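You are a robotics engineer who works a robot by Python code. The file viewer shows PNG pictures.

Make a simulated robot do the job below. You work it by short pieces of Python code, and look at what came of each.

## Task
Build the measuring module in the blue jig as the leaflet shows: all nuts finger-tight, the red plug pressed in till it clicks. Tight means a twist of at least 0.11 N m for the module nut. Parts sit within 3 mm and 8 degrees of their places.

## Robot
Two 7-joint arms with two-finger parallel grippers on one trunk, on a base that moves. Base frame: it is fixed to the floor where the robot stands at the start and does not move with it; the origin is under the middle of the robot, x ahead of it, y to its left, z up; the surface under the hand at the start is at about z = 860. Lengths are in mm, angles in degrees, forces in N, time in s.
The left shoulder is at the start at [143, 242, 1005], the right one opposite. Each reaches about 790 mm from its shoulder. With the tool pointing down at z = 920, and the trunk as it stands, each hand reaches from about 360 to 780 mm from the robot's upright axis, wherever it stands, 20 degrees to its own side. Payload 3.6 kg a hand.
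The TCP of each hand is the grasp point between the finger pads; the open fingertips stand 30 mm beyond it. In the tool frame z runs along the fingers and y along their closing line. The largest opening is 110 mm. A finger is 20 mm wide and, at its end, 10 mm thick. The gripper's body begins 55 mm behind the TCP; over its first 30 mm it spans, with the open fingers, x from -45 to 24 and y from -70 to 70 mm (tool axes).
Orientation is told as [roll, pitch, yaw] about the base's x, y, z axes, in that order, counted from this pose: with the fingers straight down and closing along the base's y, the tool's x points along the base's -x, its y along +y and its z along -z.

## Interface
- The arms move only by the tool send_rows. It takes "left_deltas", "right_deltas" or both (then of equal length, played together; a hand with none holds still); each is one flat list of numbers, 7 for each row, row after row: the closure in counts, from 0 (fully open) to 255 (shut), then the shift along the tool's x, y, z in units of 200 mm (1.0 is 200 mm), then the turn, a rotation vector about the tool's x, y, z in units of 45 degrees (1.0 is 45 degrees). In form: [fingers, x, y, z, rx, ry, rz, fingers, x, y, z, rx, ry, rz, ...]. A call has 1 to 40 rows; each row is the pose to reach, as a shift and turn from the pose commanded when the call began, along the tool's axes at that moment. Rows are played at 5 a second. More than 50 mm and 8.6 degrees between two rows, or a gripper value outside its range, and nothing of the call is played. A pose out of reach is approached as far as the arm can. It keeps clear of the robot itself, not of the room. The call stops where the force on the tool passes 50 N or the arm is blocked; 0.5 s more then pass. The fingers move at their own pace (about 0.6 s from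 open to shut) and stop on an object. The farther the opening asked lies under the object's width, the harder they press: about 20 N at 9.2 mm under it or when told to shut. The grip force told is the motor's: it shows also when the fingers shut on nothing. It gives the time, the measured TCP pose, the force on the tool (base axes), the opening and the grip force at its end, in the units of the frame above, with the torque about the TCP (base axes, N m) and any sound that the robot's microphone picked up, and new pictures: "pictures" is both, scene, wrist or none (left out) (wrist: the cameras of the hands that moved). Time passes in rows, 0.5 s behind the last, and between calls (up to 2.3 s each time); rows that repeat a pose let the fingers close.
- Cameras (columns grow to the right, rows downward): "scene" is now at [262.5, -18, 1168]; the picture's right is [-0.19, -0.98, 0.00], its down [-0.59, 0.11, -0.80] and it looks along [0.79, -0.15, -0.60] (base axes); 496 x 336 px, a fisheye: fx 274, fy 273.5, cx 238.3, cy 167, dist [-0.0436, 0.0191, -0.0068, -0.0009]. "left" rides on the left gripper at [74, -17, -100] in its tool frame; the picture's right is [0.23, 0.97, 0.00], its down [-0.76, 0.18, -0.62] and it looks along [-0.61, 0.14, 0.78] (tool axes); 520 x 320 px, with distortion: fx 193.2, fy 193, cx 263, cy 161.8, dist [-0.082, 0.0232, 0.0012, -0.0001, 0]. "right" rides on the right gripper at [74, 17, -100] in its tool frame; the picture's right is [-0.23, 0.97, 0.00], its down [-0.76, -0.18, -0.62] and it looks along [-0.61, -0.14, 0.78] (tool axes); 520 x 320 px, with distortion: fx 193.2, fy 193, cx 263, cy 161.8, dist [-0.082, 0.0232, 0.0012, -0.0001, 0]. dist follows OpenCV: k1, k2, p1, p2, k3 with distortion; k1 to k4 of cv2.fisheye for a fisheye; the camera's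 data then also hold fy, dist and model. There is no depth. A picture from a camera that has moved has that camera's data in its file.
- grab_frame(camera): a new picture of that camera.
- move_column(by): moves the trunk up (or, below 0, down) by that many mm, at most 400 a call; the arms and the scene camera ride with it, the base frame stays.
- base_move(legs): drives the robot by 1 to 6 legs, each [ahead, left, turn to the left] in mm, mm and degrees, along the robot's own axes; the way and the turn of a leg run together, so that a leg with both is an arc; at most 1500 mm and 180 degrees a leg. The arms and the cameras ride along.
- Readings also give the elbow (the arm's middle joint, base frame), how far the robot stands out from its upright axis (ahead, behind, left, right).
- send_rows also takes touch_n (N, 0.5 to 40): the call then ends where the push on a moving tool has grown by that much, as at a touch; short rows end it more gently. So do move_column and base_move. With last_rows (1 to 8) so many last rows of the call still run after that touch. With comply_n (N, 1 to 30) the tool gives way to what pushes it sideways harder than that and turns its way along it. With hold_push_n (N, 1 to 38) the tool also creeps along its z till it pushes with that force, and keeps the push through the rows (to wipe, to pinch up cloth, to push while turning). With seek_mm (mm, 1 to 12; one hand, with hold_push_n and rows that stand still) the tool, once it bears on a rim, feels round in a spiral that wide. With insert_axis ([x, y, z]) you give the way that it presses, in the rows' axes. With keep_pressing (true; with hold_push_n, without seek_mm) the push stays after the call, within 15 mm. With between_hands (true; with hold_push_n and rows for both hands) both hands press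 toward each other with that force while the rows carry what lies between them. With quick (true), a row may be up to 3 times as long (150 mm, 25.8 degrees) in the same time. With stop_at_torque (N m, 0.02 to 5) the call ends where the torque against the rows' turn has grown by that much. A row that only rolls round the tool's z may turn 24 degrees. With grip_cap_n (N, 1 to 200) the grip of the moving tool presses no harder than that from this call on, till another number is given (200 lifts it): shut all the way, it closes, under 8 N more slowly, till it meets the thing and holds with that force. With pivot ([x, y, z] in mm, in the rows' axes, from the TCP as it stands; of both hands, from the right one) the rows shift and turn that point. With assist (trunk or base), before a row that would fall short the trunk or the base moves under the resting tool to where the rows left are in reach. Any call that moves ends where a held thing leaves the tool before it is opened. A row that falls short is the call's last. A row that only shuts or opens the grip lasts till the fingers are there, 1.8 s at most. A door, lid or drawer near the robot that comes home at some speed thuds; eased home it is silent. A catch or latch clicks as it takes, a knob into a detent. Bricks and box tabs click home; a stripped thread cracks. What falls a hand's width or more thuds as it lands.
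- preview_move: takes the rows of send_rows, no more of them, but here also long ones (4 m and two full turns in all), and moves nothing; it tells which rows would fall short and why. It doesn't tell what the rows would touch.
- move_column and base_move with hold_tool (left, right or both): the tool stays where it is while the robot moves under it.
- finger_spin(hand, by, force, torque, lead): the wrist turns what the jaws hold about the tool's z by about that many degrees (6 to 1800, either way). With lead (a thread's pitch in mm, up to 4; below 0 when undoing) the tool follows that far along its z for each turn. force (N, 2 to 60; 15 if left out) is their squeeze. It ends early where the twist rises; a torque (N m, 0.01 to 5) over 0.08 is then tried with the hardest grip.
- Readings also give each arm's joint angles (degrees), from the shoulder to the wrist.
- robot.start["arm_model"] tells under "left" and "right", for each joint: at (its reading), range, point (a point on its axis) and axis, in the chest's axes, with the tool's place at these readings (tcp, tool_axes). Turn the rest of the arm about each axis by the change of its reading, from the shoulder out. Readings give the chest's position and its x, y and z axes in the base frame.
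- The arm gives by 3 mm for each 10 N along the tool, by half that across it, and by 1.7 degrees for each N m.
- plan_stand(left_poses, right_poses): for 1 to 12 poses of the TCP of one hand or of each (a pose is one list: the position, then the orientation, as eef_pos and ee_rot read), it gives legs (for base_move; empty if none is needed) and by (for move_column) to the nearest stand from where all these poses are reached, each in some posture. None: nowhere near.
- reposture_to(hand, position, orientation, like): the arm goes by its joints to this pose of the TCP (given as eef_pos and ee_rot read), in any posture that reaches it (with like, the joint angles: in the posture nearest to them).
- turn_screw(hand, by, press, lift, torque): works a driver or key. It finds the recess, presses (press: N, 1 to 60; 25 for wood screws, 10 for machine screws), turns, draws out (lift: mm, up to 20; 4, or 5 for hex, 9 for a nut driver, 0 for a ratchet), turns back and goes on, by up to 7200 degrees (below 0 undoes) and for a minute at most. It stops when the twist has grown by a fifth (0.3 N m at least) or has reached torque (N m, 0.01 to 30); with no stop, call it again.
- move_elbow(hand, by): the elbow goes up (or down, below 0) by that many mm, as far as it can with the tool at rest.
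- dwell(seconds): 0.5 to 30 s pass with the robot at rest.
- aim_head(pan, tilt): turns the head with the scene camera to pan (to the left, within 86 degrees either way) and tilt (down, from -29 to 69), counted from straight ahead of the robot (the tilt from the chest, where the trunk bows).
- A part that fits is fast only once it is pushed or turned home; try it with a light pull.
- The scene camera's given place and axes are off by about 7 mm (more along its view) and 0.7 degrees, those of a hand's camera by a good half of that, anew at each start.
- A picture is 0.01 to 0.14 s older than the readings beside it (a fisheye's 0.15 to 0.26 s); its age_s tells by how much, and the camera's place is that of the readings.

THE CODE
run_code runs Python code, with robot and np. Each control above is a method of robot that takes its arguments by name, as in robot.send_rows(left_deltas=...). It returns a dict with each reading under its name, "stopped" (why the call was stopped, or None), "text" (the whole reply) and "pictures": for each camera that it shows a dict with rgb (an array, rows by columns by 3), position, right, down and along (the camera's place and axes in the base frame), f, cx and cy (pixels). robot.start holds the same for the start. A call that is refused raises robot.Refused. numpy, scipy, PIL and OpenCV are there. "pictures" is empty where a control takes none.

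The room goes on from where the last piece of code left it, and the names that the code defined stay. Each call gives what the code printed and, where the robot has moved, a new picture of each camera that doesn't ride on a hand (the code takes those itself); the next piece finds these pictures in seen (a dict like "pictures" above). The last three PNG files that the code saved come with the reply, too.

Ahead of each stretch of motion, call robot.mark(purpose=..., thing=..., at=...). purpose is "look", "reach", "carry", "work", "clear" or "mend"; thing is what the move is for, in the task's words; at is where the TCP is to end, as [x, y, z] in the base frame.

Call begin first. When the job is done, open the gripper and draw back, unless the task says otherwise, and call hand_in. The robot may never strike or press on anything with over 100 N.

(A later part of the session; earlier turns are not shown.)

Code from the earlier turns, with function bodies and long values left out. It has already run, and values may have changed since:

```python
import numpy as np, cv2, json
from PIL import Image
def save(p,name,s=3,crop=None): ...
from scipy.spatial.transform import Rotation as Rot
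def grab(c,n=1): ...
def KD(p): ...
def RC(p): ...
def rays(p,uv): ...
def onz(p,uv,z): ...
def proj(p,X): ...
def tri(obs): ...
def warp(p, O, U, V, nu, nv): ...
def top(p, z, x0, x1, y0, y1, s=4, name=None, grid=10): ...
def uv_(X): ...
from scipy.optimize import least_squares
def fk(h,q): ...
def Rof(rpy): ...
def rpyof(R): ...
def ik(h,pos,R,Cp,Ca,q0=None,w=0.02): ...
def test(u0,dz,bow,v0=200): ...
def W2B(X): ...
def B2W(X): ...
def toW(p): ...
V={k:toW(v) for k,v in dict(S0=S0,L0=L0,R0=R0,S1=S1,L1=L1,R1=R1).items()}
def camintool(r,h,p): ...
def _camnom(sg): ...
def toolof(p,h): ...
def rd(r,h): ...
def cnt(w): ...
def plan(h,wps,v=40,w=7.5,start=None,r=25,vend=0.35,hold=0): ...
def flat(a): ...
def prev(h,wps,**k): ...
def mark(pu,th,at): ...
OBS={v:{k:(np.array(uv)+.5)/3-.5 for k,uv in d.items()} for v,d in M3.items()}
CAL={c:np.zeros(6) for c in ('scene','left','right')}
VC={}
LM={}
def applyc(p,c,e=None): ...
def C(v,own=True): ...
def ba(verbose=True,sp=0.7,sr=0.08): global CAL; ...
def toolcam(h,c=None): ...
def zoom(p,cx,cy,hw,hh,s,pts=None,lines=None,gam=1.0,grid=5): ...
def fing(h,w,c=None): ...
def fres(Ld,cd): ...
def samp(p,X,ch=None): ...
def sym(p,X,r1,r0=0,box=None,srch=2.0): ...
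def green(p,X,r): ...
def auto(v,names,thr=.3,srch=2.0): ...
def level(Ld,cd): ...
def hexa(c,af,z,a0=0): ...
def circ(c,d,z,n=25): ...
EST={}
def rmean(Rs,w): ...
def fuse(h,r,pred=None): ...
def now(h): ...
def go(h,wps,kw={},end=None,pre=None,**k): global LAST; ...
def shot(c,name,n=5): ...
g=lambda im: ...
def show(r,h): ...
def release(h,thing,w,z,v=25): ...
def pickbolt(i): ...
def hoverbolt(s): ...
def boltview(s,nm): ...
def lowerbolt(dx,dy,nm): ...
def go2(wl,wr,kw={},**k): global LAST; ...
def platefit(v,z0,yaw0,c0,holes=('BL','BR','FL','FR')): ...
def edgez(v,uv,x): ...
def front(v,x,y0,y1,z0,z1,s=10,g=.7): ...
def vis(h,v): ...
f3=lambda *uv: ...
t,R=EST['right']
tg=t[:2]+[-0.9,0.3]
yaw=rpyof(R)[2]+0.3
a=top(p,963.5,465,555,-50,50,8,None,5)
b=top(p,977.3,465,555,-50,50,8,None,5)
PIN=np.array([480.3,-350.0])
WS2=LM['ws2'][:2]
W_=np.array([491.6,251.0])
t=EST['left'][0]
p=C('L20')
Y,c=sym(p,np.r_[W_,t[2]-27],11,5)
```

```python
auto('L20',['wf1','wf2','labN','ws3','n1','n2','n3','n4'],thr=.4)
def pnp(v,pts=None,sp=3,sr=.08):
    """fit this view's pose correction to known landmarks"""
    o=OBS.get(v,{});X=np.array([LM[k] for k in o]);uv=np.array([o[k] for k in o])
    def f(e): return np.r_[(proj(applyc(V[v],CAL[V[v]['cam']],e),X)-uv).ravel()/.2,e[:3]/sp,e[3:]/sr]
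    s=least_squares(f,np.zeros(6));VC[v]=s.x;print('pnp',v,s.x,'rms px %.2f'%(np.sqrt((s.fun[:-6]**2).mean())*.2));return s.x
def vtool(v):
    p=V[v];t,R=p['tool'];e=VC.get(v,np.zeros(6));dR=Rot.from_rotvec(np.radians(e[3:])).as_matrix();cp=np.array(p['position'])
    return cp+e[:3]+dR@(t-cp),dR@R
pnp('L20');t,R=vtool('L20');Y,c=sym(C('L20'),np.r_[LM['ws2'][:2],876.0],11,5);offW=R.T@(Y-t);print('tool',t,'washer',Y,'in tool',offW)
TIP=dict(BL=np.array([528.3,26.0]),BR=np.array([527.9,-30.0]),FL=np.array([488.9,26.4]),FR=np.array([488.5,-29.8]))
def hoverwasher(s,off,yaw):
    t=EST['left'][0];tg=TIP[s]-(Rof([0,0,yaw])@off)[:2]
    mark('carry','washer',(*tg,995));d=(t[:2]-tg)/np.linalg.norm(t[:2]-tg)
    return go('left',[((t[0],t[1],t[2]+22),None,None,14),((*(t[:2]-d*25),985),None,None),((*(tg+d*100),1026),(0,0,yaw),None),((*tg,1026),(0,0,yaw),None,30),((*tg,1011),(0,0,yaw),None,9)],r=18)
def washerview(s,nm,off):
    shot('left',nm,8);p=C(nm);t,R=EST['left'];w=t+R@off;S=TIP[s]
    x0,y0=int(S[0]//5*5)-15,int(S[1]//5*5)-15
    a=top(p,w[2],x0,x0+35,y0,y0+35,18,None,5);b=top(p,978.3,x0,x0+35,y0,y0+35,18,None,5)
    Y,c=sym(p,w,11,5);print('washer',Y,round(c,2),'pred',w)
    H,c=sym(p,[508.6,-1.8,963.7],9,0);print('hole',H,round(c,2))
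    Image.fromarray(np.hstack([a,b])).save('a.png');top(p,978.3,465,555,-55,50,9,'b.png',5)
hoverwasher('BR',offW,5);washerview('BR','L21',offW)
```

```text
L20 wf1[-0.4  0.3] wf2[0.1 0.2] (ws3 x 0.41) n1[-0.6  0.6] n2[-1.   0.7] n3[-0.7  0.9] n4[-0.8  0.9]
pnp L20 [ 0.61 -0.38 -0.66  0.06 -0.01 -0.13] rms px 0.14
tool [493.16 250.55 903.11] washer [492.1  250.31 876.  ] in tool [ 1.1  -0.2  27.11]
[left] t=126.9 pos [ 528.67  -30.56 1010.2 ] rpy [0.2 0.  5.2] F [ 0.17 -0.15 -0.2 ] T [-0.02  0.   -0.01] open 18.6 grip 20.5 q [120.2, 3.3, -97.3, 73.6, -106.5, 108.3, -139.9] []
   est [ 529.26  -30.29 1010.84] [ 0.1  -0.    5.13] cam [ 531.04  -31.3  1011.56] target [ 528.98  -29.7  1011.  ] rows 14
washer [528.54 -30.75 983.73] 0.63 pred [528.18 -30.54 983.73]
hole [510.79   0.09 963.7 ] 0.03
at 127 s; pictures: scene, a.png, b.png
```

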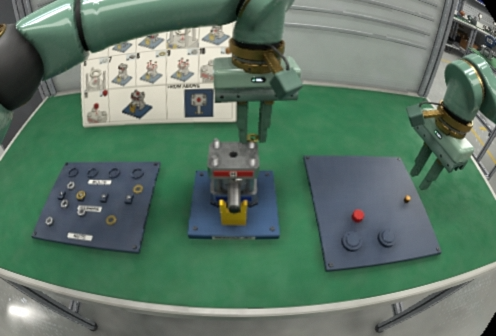

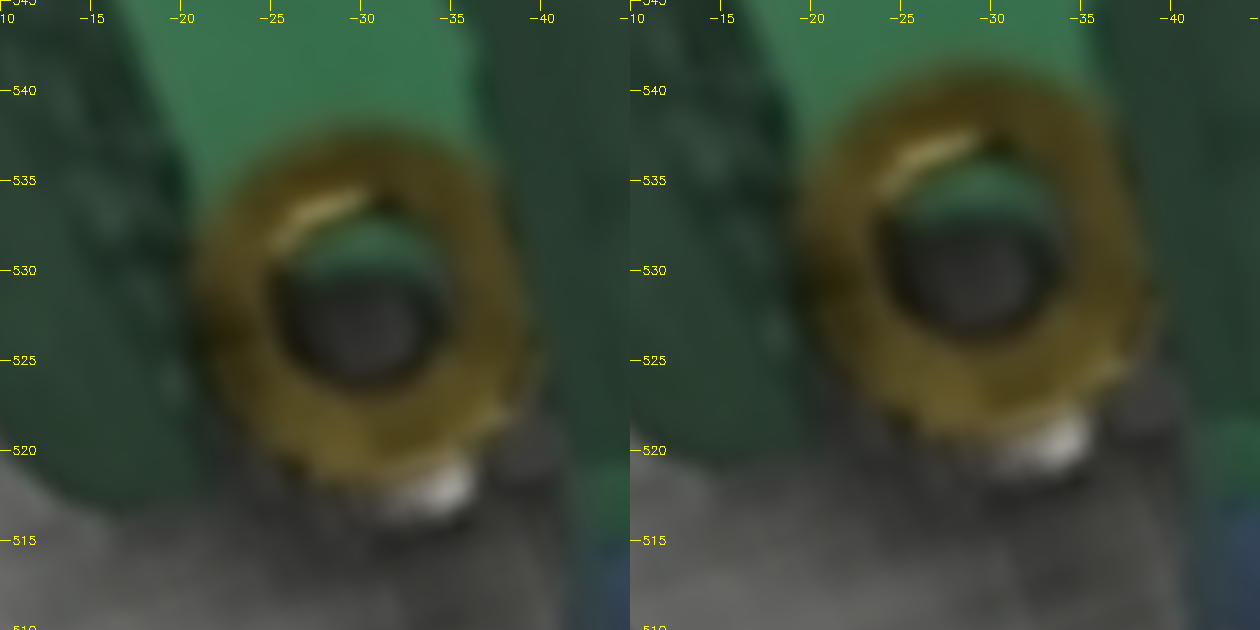

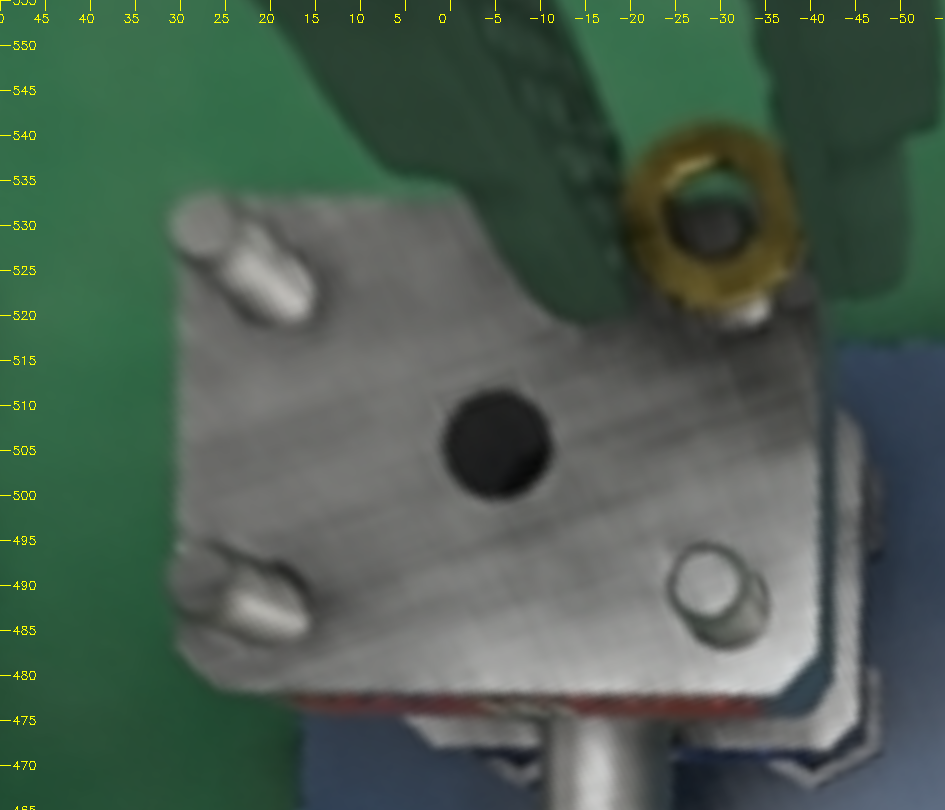

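```python
def lowerwasher(dx,dy,nm):
    t=EST['left'][0];tg=t[:2]+[dx,dy];mark('carry','washer',(*tg,994))
    r=go('left',[((*tg,t[2]-1.5),None,None,1.6),((*tg,990),None,None,2.5)],kw=dict(touch_n=3),r=.5)
    p=shot('left',nm,6);Image.fromarray(zoom(p,265,125,50,40,11,gam=.7)).save('a.png');return r
r=lowerwasher(1.1,1.6,'L22')
```

```text
[left] t=128.4 pos [ 529.31  -27.47 1006.2 ] rpy [ 0.2 -0.1  5.2] F [ 0.54 -0.75  0.7 ] T [-0.01 -0.02  0.02] open 18.6 grip 19.4 q [119.9, 3.8, -97.5, 74.3, -106.6, 107.9, -139.6] ["stopped in row 5 (left hand): the force on the tool changed by as much as was asked; the commanded pose now lies on the row's line, as far along as the tool got"]
   est [ 529.5   -27.83 1006.48] [ 0.16 -0.05  5.26] cam [ 529.83  -28.49 1006.97] target [530.36 -28.69 990.  ] rows 11
at 128 s; pictures: scene, a.png
```

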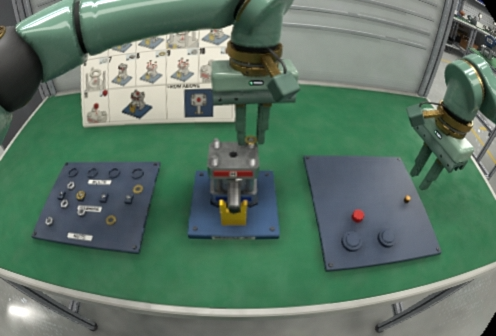

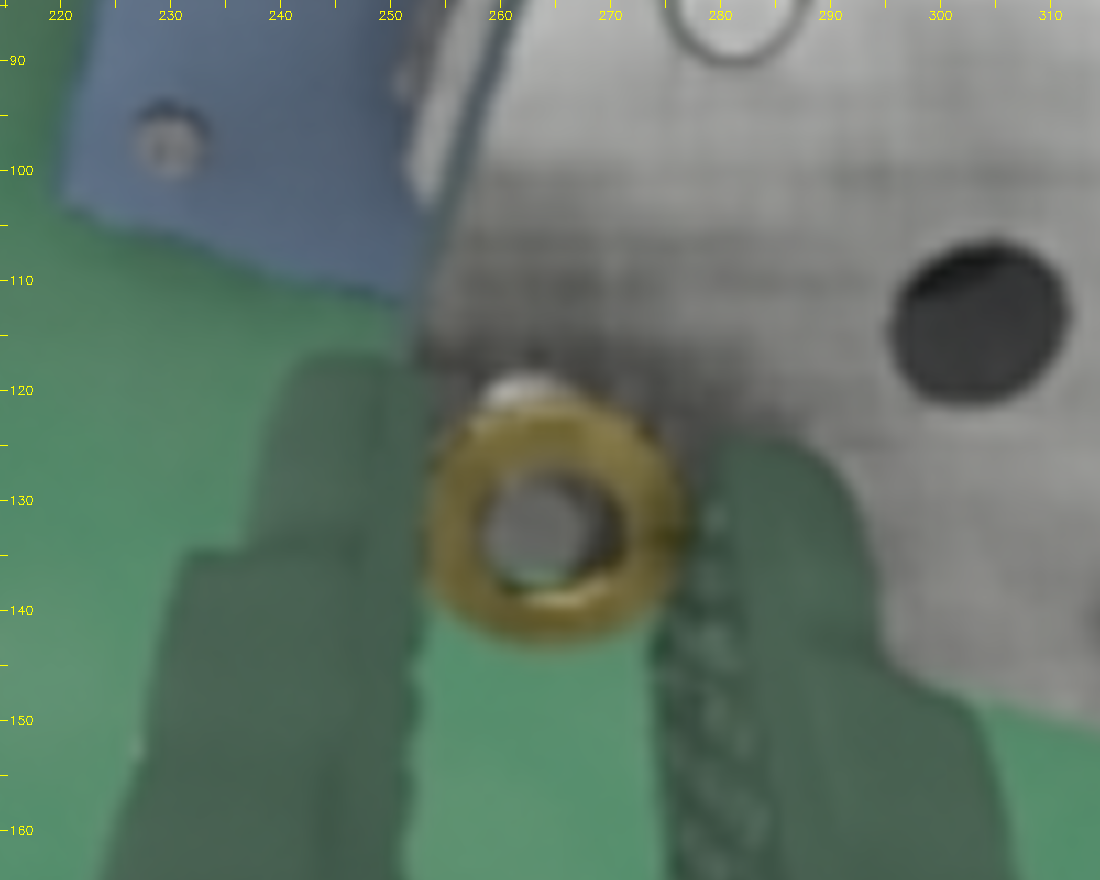

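```python
t=EST['left'][0];tg=t[:2]+[0.4,-1.0];mark('carry','washer',(*tg,994))
r=go('left',[((*tg,t[2]-.3),None,None,.7),((*tg,990),None,None,2.5)],kw=dict(touch_n=5),r=.3)
p=shot('left','L23',6);Image.fromarray(zoom(p,265,125,50,40,11,gam=.7)).save('a.png')
```

```text
[left] t=130.7 pos [529.35 -28.32 997.5 ] rpy [ 0.2 -0.1  5.2] F [-0.55 -0.23  0.8 ] T [ 0.01  0.04 -0.03] open 18.6 grip 20.0 q [118.9, 3.6, -97.8, 74.5, -106.9, 106.8, -138.8] ["stopped in row 9 (left hand): the force on the tool changed by as much as was asked; the commanded pose now lies on the row's line, as far along as the tool got"]
   est [529.38 -28.63 997.72] [ 0.17 -0.08  5.21] cam [529.44 -29.19 998.11] target [529.9  -28.83 990.  ] rows 10
at 131 s; pictures: scene, a.png
```

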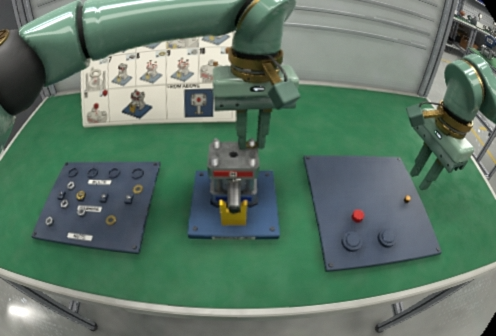

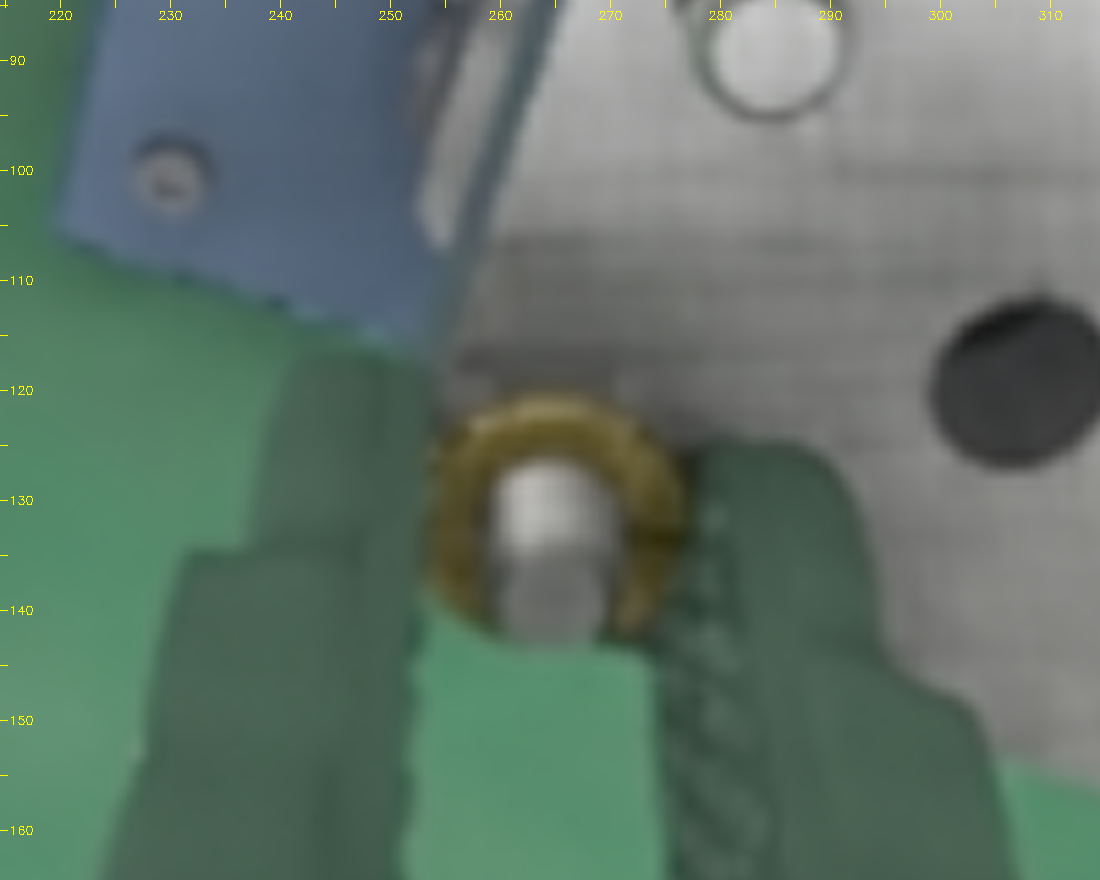

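```python
release('left','washer',28,1020)
shot('left','L24',6)
W_=np.array([491.8,305.4]);mark('reach','washer',(*W_,903))
r=go('left',[((515,90,1020),(0,0,8),29),((*W_,955),(0,0,10),29),((*W_,902.6),(0,0,10),29,14)],end=0,r=35)
assert 17<r['left_opening']<21
shot('left','L25',8);auto('L25',['wf1','wf2','labN','n1','n2','n3','n4'],thr=.4);pnp('L25')
t,R=vtool('L25');Y,c=sym(C('L25'),np.r_[LM['ws3'][:2],876.0],11,5);offW=R.T@(Y-t);print('tool',t,'washer',Y,c,'in tool',offW)
TIP=dict(BL=np.array([529.0,26.8]),BR=np.array([528.7,-29.2]),FL=np.array([489.8,27.1]),FR=np.array([489.4,-28.9]))
hoverwasher('FR',offW,10);washerview('FR','L26',offW)
```

```text
[left] t=131.8 pos [ 530.02  -28.36 1019.1 ] rpy [0.2 0.  5.2] F [-0.21 -0.52  0.2 ] T [-0.01  0.02  0.  ] open 27.7 grip 0.1 q [121.4, 3.3, -97.5, 73.0, -105.7, 109.0, -141.0] []
   est [ 529.83  -28.46 1019.24] [ 0.18 -0.03  5.21] cam [ 530.66  -28.17 1017.57] target [ 529.38  -28.63 1020.  ] rows 2
[left] t=135.4 pos [492.04 305.   901.1 ] rpy [ 0.  -0.1 10. ] F [0.38 0.38 0.4 ] T [0.02 0.02 0.01] open 19.0 grip 19.8 q [116.6, 60.1, -109.9, 109.4, -115.3, 96.1, -150.8] []
   est [491.81 305.24 902.18] [-0.01 -0.02 10.02] cam [491.44 305.23 903.02] target [491.8 305.4 902.6] rows 16
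L25 wf2[-0.5 -0.4] n1[-0.7  0.2] n2[-1.   0.6] n4[-0.8  0.8]
pnp L25 [ 0.99 -0.22 -0.78  0.01 -0.    0.01] rms px 0.15
tool [492.8  305.05 901.41] washer [492.7  304.99 876.  ] 0.6598262786865234 in tool [ 0.12 -0.04 25.41]
[left] t=138.9 pos [ 489.18  -27.88 1010.8 ] rpy [-0.1 -0.1 10. ] F [-0.09  0.72 -0.3 ] T [0.01 0.   0.03] open 19.0 grip 19.6 q [121.1, 6.6, -95.6, 85.0, -105.8, 106.9, -126.3] []
   est [ 489.58  -28.33 1010.94] [-0.06 -0.01 10.03] cam [ 490.47  -27.86 1011.01] target [ 489.51  -28.84 1011.  ] rows 15
washer [489.53 -28.19 985.52] 0.38 pred [489.48 -28.42 985.52]
hole [511.17  -0.99 963.7 ] 0.86
at 139 s; pictures: scene, a.png, b.png
```

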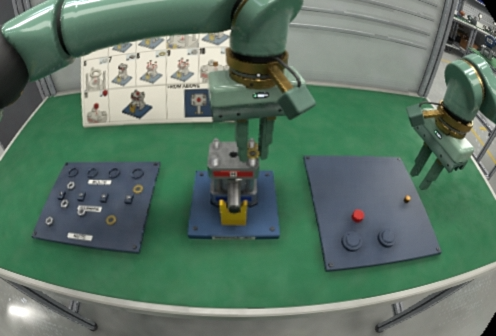

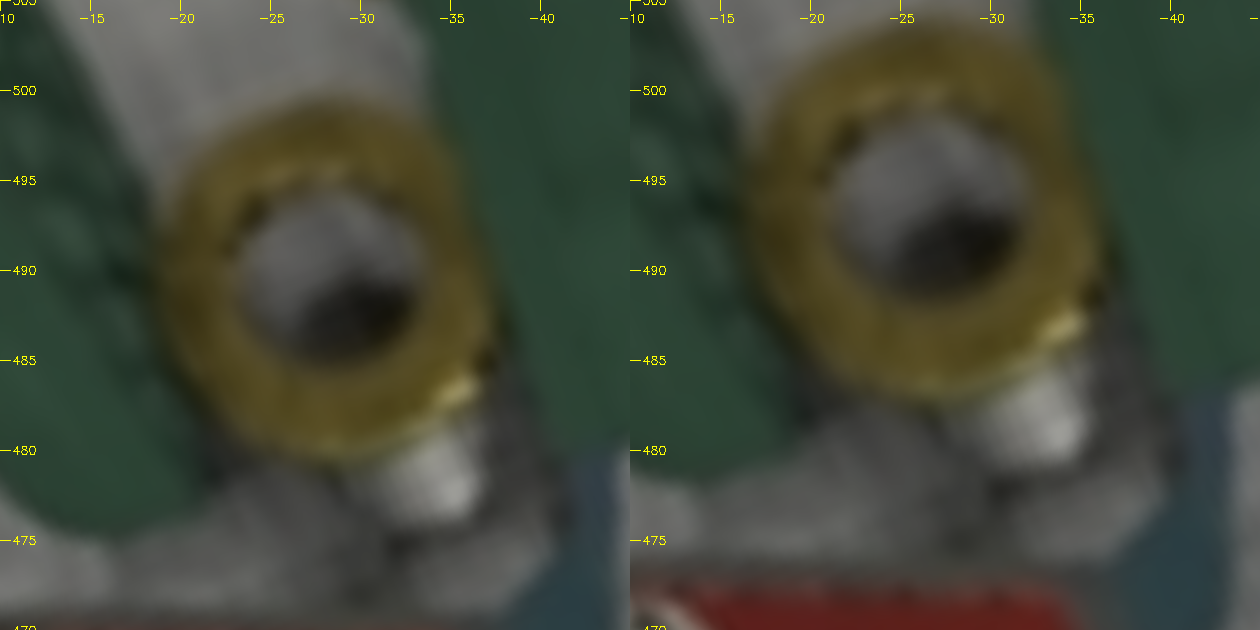

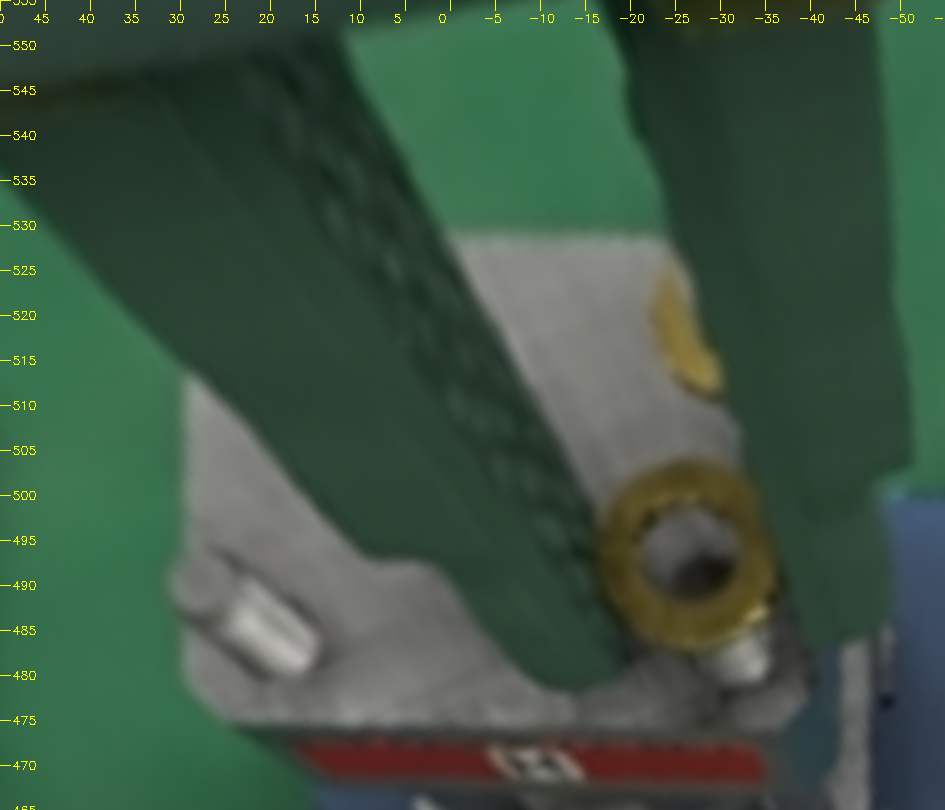

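```python
def lowerwasher(dx,dy,nm,z=990):
    t=EST['left'][0];tg=t[:2]+[dx,dy];mark('carry','washer',(*tg,994))
    r=go('left',[((*tg,t[2]-1.5),None,None,1.6),((*tg,z),None,None,2.5)],kw=dict(touch_n=5),r=.5)
    p=shot('left',nm,6);Image.fromarray(zoom(p,265,125,50,40,11,gam=.7)).save('a.png');return r
r=lowerwasher(0.3,-0.3,'L27')
```

```text
[left] t=141.3 pos [490.15 -28.88 997.4 ] rpy [ 0.  -0.1 10.1] F [-1.1   1.05  2.6 ] T [ 0.05 -0.01  0.01] open 19.0 grip 19.9 q [119.5, 6.5, -96.3, 85.5, -106.5, 105.4, -125.1] ["stopped in row 10 (left hand): the force on the tool changed by as much as was asked; the commanded pose now lies on the row's line, as far along as the tool got"]
   est [490.55 -29.57 997.06] [-0.02 -0.05 10.08] cam [491.27 -30.8  996.45] target [489.88 -28.63 990.  ] rows 11
at 141 s; pictures: scene, a.png
```

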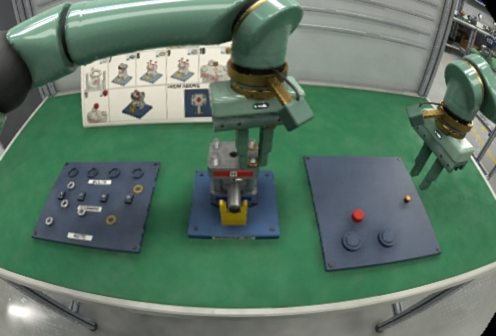

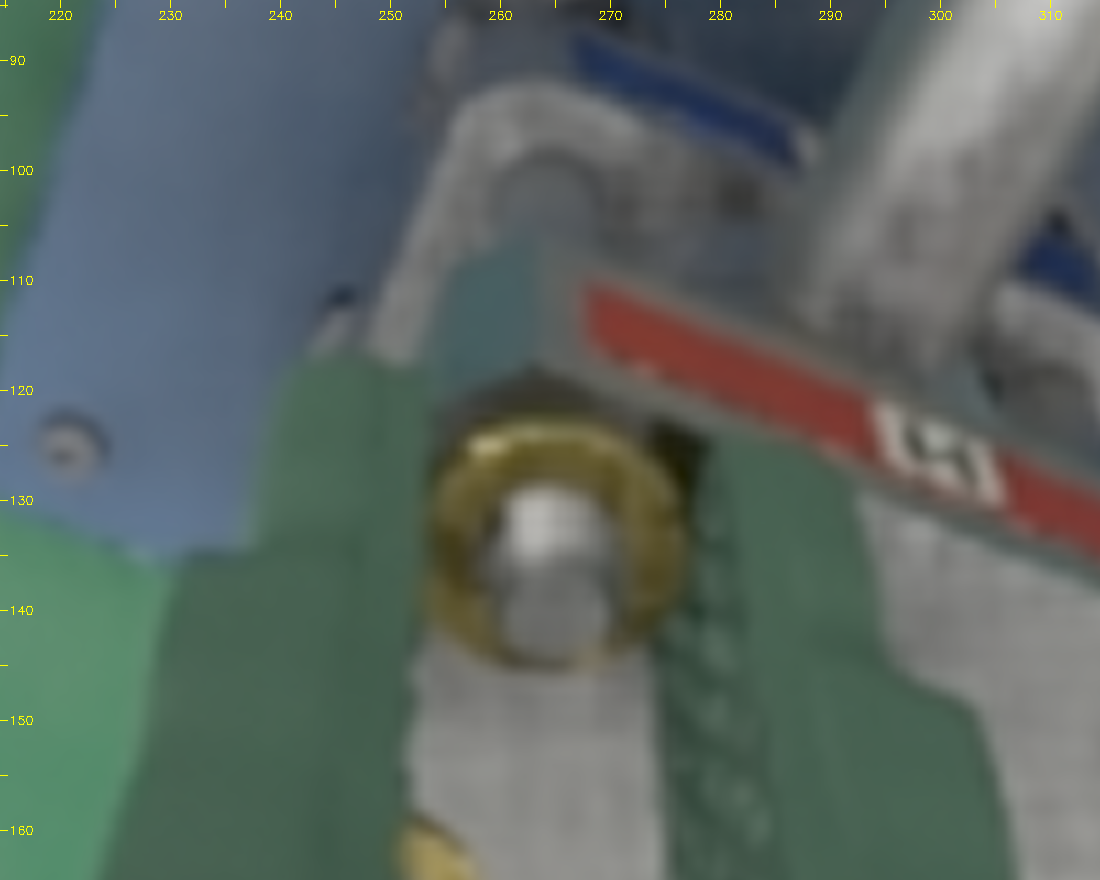

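```python
release('left','washer',28,1020)
shot('left','L28',6);top(C('L28'),966,465,555,-55,50,8,'b.png',5)
W_=LM['wf2'][:2]+[-.5,0];mark('reach','washer',(*W_,897))
r=go('left',[((500,85,1020),(0,0,5),29),((*W_,960),(0,0,0),29),((*W_,908),(0,0,0),29,14)],r=35)
shot('left','L29',8);auto('L29',['wf1','wf2','labN','n1','n2','n3','n4'],thr=.4);pnp('L29')
print(vtool('L29')[0],LM['wf2'])
top(C('L29'),867,475,555,140,230,10,'a.png',5)
```

```text
[left] t=142.2 pos [ 489.28  -29.14 1018.8 ] rpy [ 0.   0.  10.1] F [-0.22  0.78 -0.2 ] T [-0.02  0.   -0.02] open 28.0 grip 0.0 q [122.2, 6.3, -95.6, 84.2, -104.9, 107.5, -127.0] []
   est [ 490.11  -29.4  1019.69] [-0.02  0.   10.07] cam [ 490.43  -29.41 1020.48] target [ 490.55  -29.57 1020.  ] rows 2
[left] t=144.6 pos [520.04 184.02 908.5 ] rpy [-0.1  0.2 -0.2] F [-0.08 -1.34 -0.7 ] T [-0.01 -0.02  0.  ] open 29.0 grip 0.0 q [114.3, 39.9, -106.8, 102.4, -111.5, 94.4, -147.6] []
   est [519.28 184.61 907.91] [-0.08  0.11 -0.09] cam [520.17 185.88 906.64] target [518.41 184.53 908.  ] rows 11
L29 wf1[-1.  -0.1] wf2[-0.7 -0.3] n1[-1.1  0.2] n2[-1.1  0.9] n3[-0.8  0.7]
pnp L29 [ 1.    0.56 -0.76 -0.04 -0.   -0.06] rms px 0.11
[520.31 185.02 907.14] [518.91 184.53 867.25]
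at 145 s; pictures: scene, b.png, a.png
```

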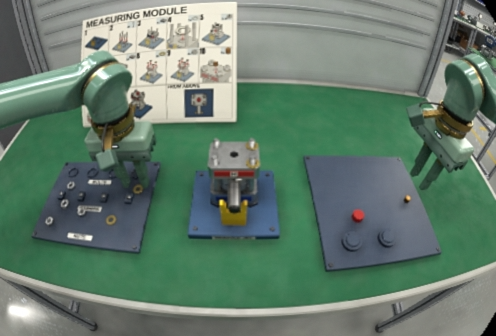

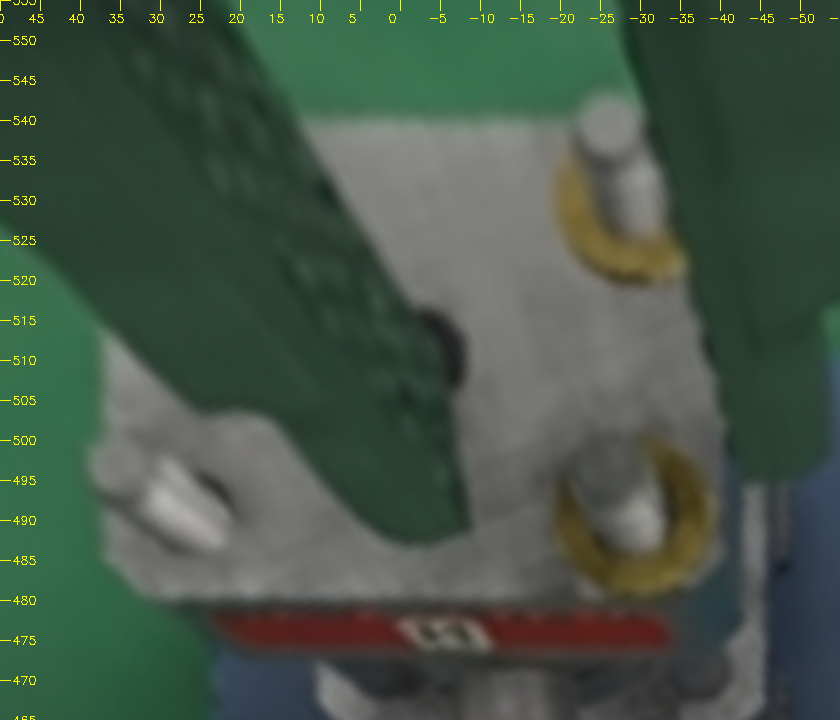

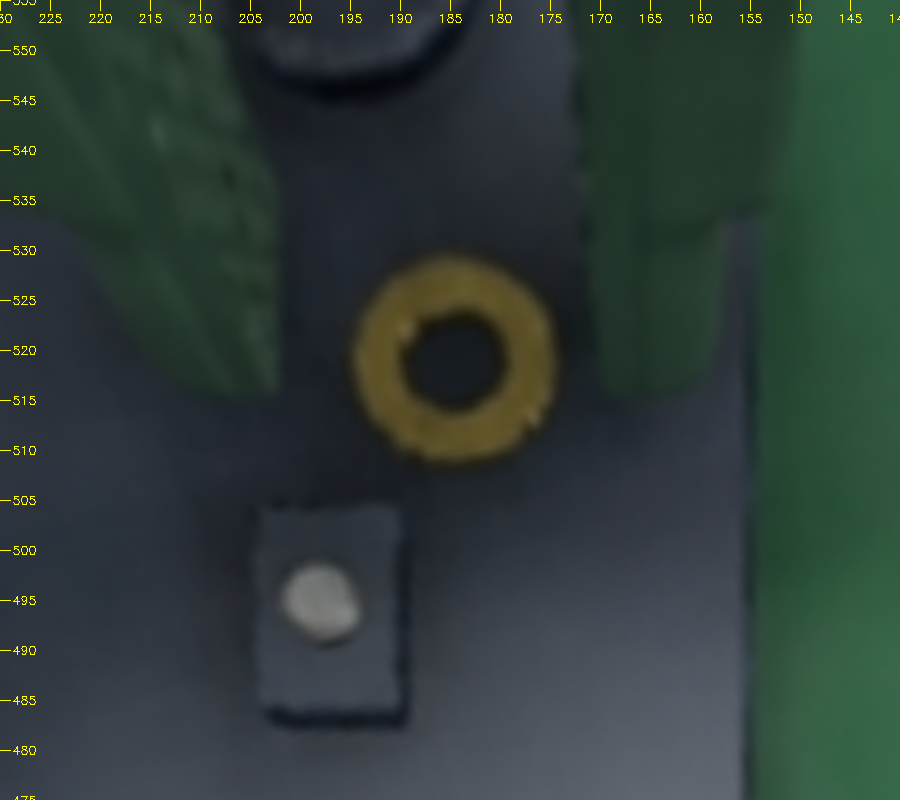

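```python
def pickflat(dx,dy,nm,key):
    t=EST['left'][0];tg=t[:2]+[dx,dy];mark('reach','washer',(*tg,897))
    r=go('left',[((*tg,903),None,None,3),((*tg,892),None,None,1.6)],kw=dict(touch_n=2.5,last_rows=1),end=0,r=1)
    shot('left',nm,8);auto(nm,[k for k in ['wf1','labN','n1','n2','n3','n4'] if k!=key],thr=.4);pnp(nm)
    t,R=vtool(nm);p=C(nm);Y,c=sym(p,np.r_[t[:2],867.2],11,5);off=R.T@(Y-t);print('tool',t,'washer',Y,c,'in tool',off)
    Image.fromarray(zoom(p,265,130,40,30,16,lines=[proj(p,circ(Y,20,Y[2])),proj(p,circ(Y,10.5,Y[2]))],gam=.7)).save('a.png');return r,off
r,offW=pickflat(-1.2,-0.5,'L30','wf2')
```

```text
[left] t=147.1 pos [517.34 183.97 897.8 ] rpy [-0.1  0.2 -0.1] F [-0.52  0.21  1.3 ] T [ 0.02 -0.    0.03] open 18.7 grip 19.4 q [113.2, 39.8, -107.0, 102.7, -112.1, 93.4, -146.5] ['a touch in row 7; it went on from row 12']
   est [517.87 183.59 898.07] [-0.17  0.2  -0.12] cam [518.79 182.93 898.55] target [518.08 184.11 892.  ] rows 12
L30 wf1[-0.7  0.1] n1[-0.7 -0. ] n2[-0.7  0.4] n3[-0.6  0.2]
pnp L30 [ 0.65 -0.01 -0.06 -0.02 -0.   -0.02] rms px 0.11
tool [518.52 183.53 898.  ] washer [519.27 183.46 867.2 ] 0.2535352110862732 in tool [-0.86  0.04 30.8 ]
at 147 s; pictures: scene, a.png
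```

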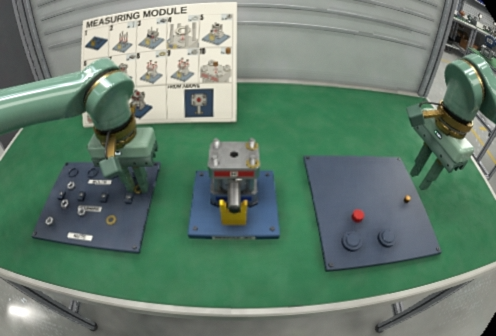

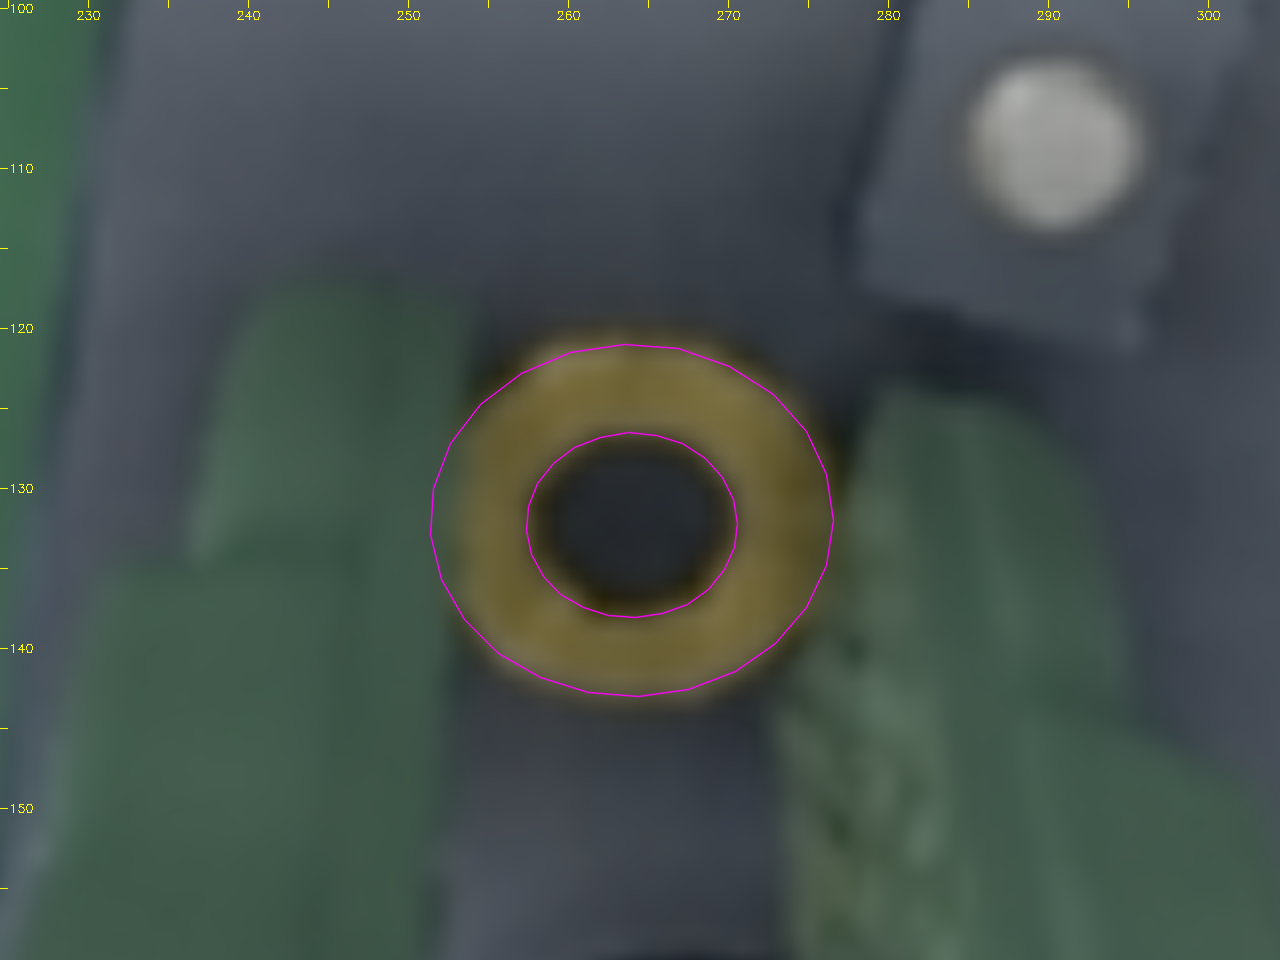

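```python
def hoverwasher(s,off,yaw,thing='washer',zb=None):
    t=EST['left'][0];tg=TIP[s]-(Rof([0,0,yaw])@off)[:2];zh=978.3+4+off[2]+2 if zb is None else zb
    mark('carry',thing,(*tg,997));d=(t[:2]-tg)/np.linalg.norm(t[:2]-tg)
    return go('left',[((t[0],t[1],t[2]+24),None,None,12),((*(t[:2]-d*20),990),None,None),((*(tg+d*60),zh+14),(0,0,yaw),None),((*tg,zh+14),(0,0,yaw),None,30),((*tg,zh),(0,0,yaw),None,8)],r=16)
r=hoverwasher('BL',offW,0);washerview('BL','L31',offW)
```

```text
[left] t=149.6 pos [ 527.67   27.57 1015.  ] rpy [-0.1 -0.4 -0.2] F [-0.09  0.72 -0.6 ] T [-0.03  0.01  0.03] open 18.7 grip 20.0 q [123.0, 13.7, -99.9, 83.9, -103.7, 105.5, -144.9] []
   est [ 527.86   26.98 1015.  ] [-0.07 -0.18 -0.1 ] cam [ 527.47   26.5  1014.74] target [ 528.14   26.76 1015.1 ] rows 11
washer [528.6   27.29 984.2 ] 0.4 pred [528.82  26.98 984.2 ]
hole [511.35  -1.96 963.7 ] 0.17
at 150 s; pictures: scene, a.png, b.png
```

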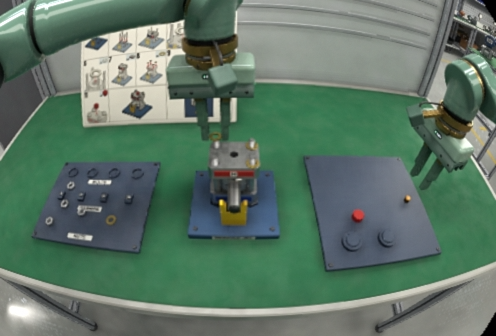

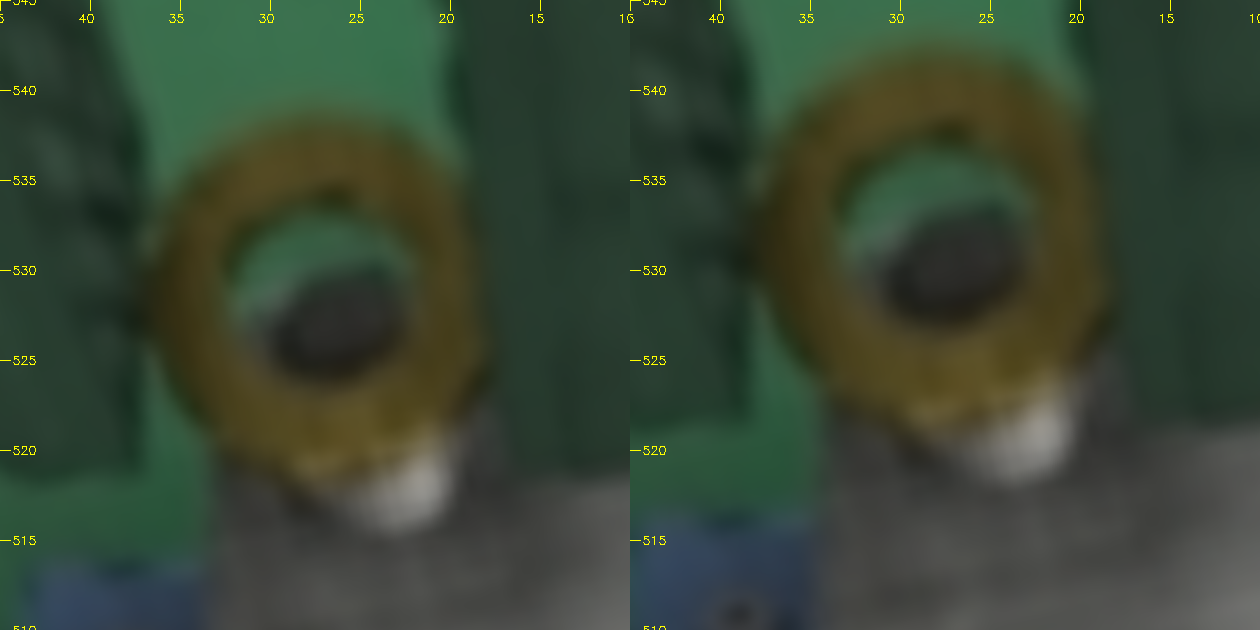

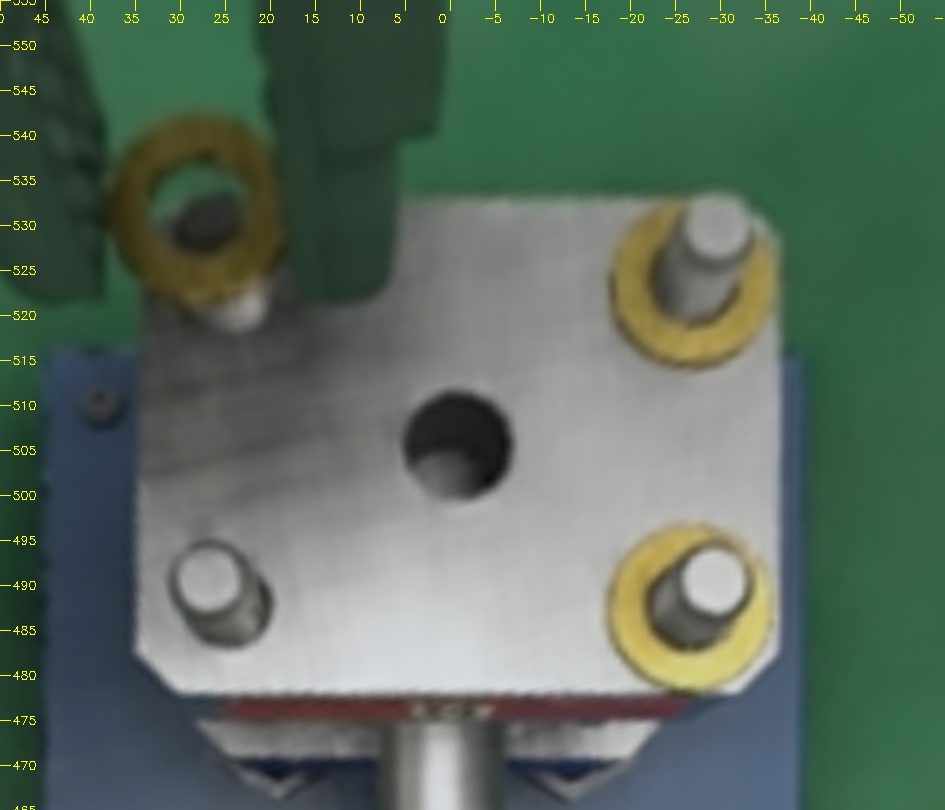

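```python
r=lowerwasher(1.0,-0.7,'L32',992)
```

```text
[left] t=152.5 pos [528.38  25.91 996.3 ] rpy [-0.2 -0.4 -0.2] F [0.87 1.02 2.1 ] T [0.03 0.   0.02] open 18.7 grip 19.5 q [121.1, 13.6, -100.4, 84.5, -104.5, 103.5, -143.4] ["stopped in row 12 (left hand): the force on the tool changed by as much as was asked; the commanded pose now lies on the row's line, as far along as the tool got"]
   est [528.75  25.63 996.68] [-0.19 -0.34 -0.19] cam [529.4   25.13 997.36] target [528.86  26.28 992.  ] rows 12
at 152 s; pictures: scene, a.png
```

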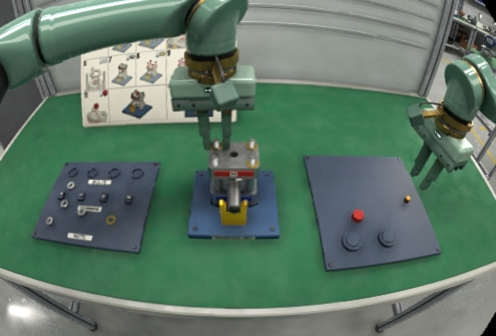

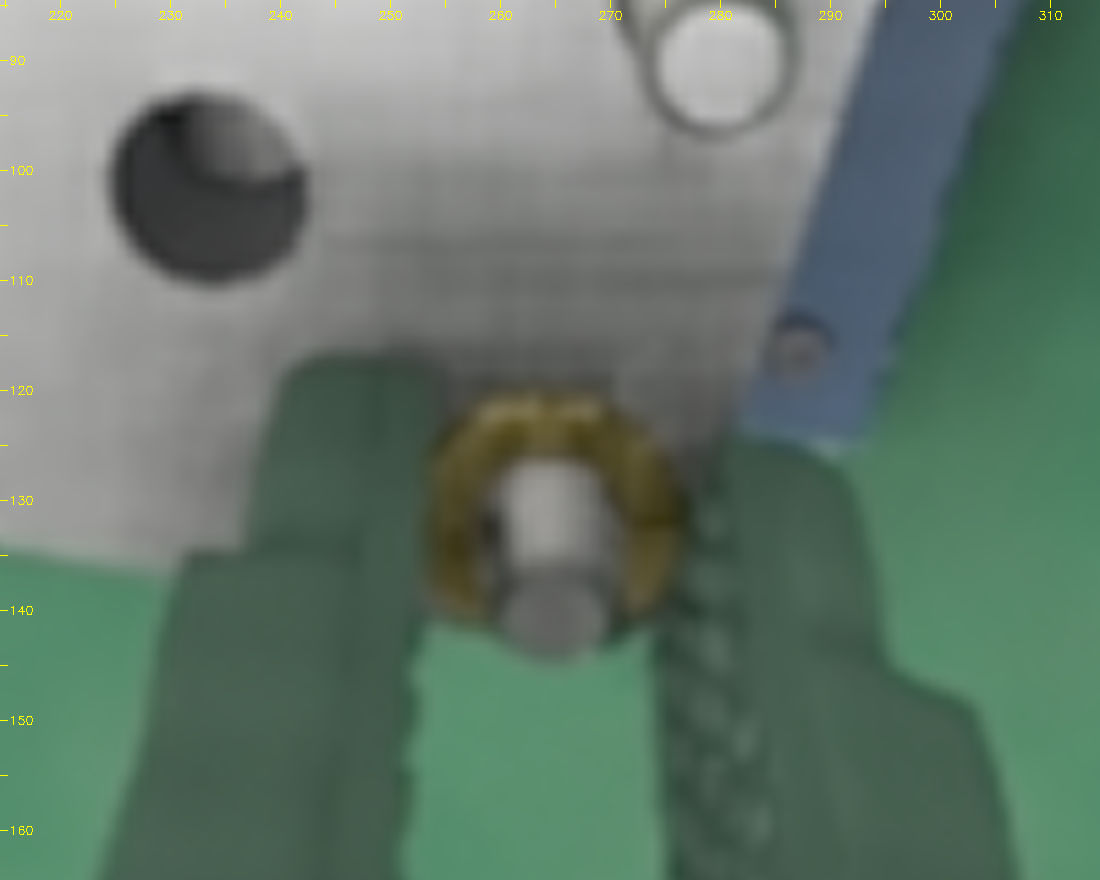

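```python
release('left','washer',28,1022)
shot('left','L33',6);top(C('L33'),966,465,555,-55,50,8,'b.png',5)
W_=LM['wf1'][:2]+[-.8,0];mark('reach','washer',(*W_,898))
r=go('left',[((500,100,1022),(0,0,3),29),((*W_,960),(0,0,5),29),((*W_,908),(0,0,5),29,14)],r=35)
shot('left','L34',8);auto('L34',['wf1','labN','n1','n2','n3','n4'],thr=.4);pnp('L34')
d=LM['wf1']-vtool('L34')[0];print(d)
assert np.abs(d[:2]).max()<3.5
r,offW=pickflat(d[0],d[1],'L35','wf1')
```

```text
[left] t=153.7 pos [ 527.44   27.36 1022.4 ] rpy [-0.2 -0.4 -0.2] F [ 0.25 -0.33  0.4 ] T [0.02 0.01 0.01] open 27.6 grip 0.0 q [123.9, 13.4, -99.9, 83.3, -103.0, 106.1, -145.6] []
   est [ 528.35   26.41 1022.31] [-0.19 -0.34 -0.19] cam [ 528.94   26.69 1022.95] target [ 528.75   25.63 1022.  ] rows 3
[left] t=156.2 pos [443.14 224.17 907.3 ] rpy [0.4 0.1 5. ] F [ 0.58 -0.08  0.1 ] T [-0.03  0.01 -0.01] open 27.6 grip 0.0 q [117.6, 52.8, -109.1, 122.0, -115.2, 95.3, -135.8] []
   est [443.58 223.11 907.94] [0.21 0.05 5.01] cam [443.12 223.55 908.91] target [444.06 222.2  908.  ] rows 11
L34 wf1[-0.7  0. ] labN[-0.7  0.3] n1[-0.9 -0.3] n2[-1.1 -0.4] n4[-1.  -0.6]
pnp L34 [ 0.55 -0.29  0.32  0.05 -0.03 -0.01] rms px 0.16
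[  0.68  -0.7  -41.07]
[left] t=158.8 pos [444.23 221.59 897.5 ] rpy [0.2 0.1 5.2] F [0.81 0.13 1.5 ] T [-0.05 -0.02  0.02] open 18.6 grip 20.6 q [116.2, 52.4, -109.4, 121.8, -116.1, 94.0, -134.8] ['a touch in row 8; it went on from row 12']
   est [444.49 221.36 897.59] [0.26 0.08 5.18] cam [444.95 220.94 897.76] target [444.26 222.41 892.  ] rows 12
L35 labN[-0.7  0.5] n1[-1.1 -0.2] n2[-1.2  0.1] n4[-1.1 -0.2]
pnp L35 [ 0.59 -0.65  0.6   0.   -0.02 -0.02] rms px 0.18
tool [445.12 220.68 898.22] washer [445.54 220.8  867.2 ] 0.3269082307815552 in tool [-0.46 -0.06 31.02]
at 159 s; pictures: scene, b.png, a.png
```

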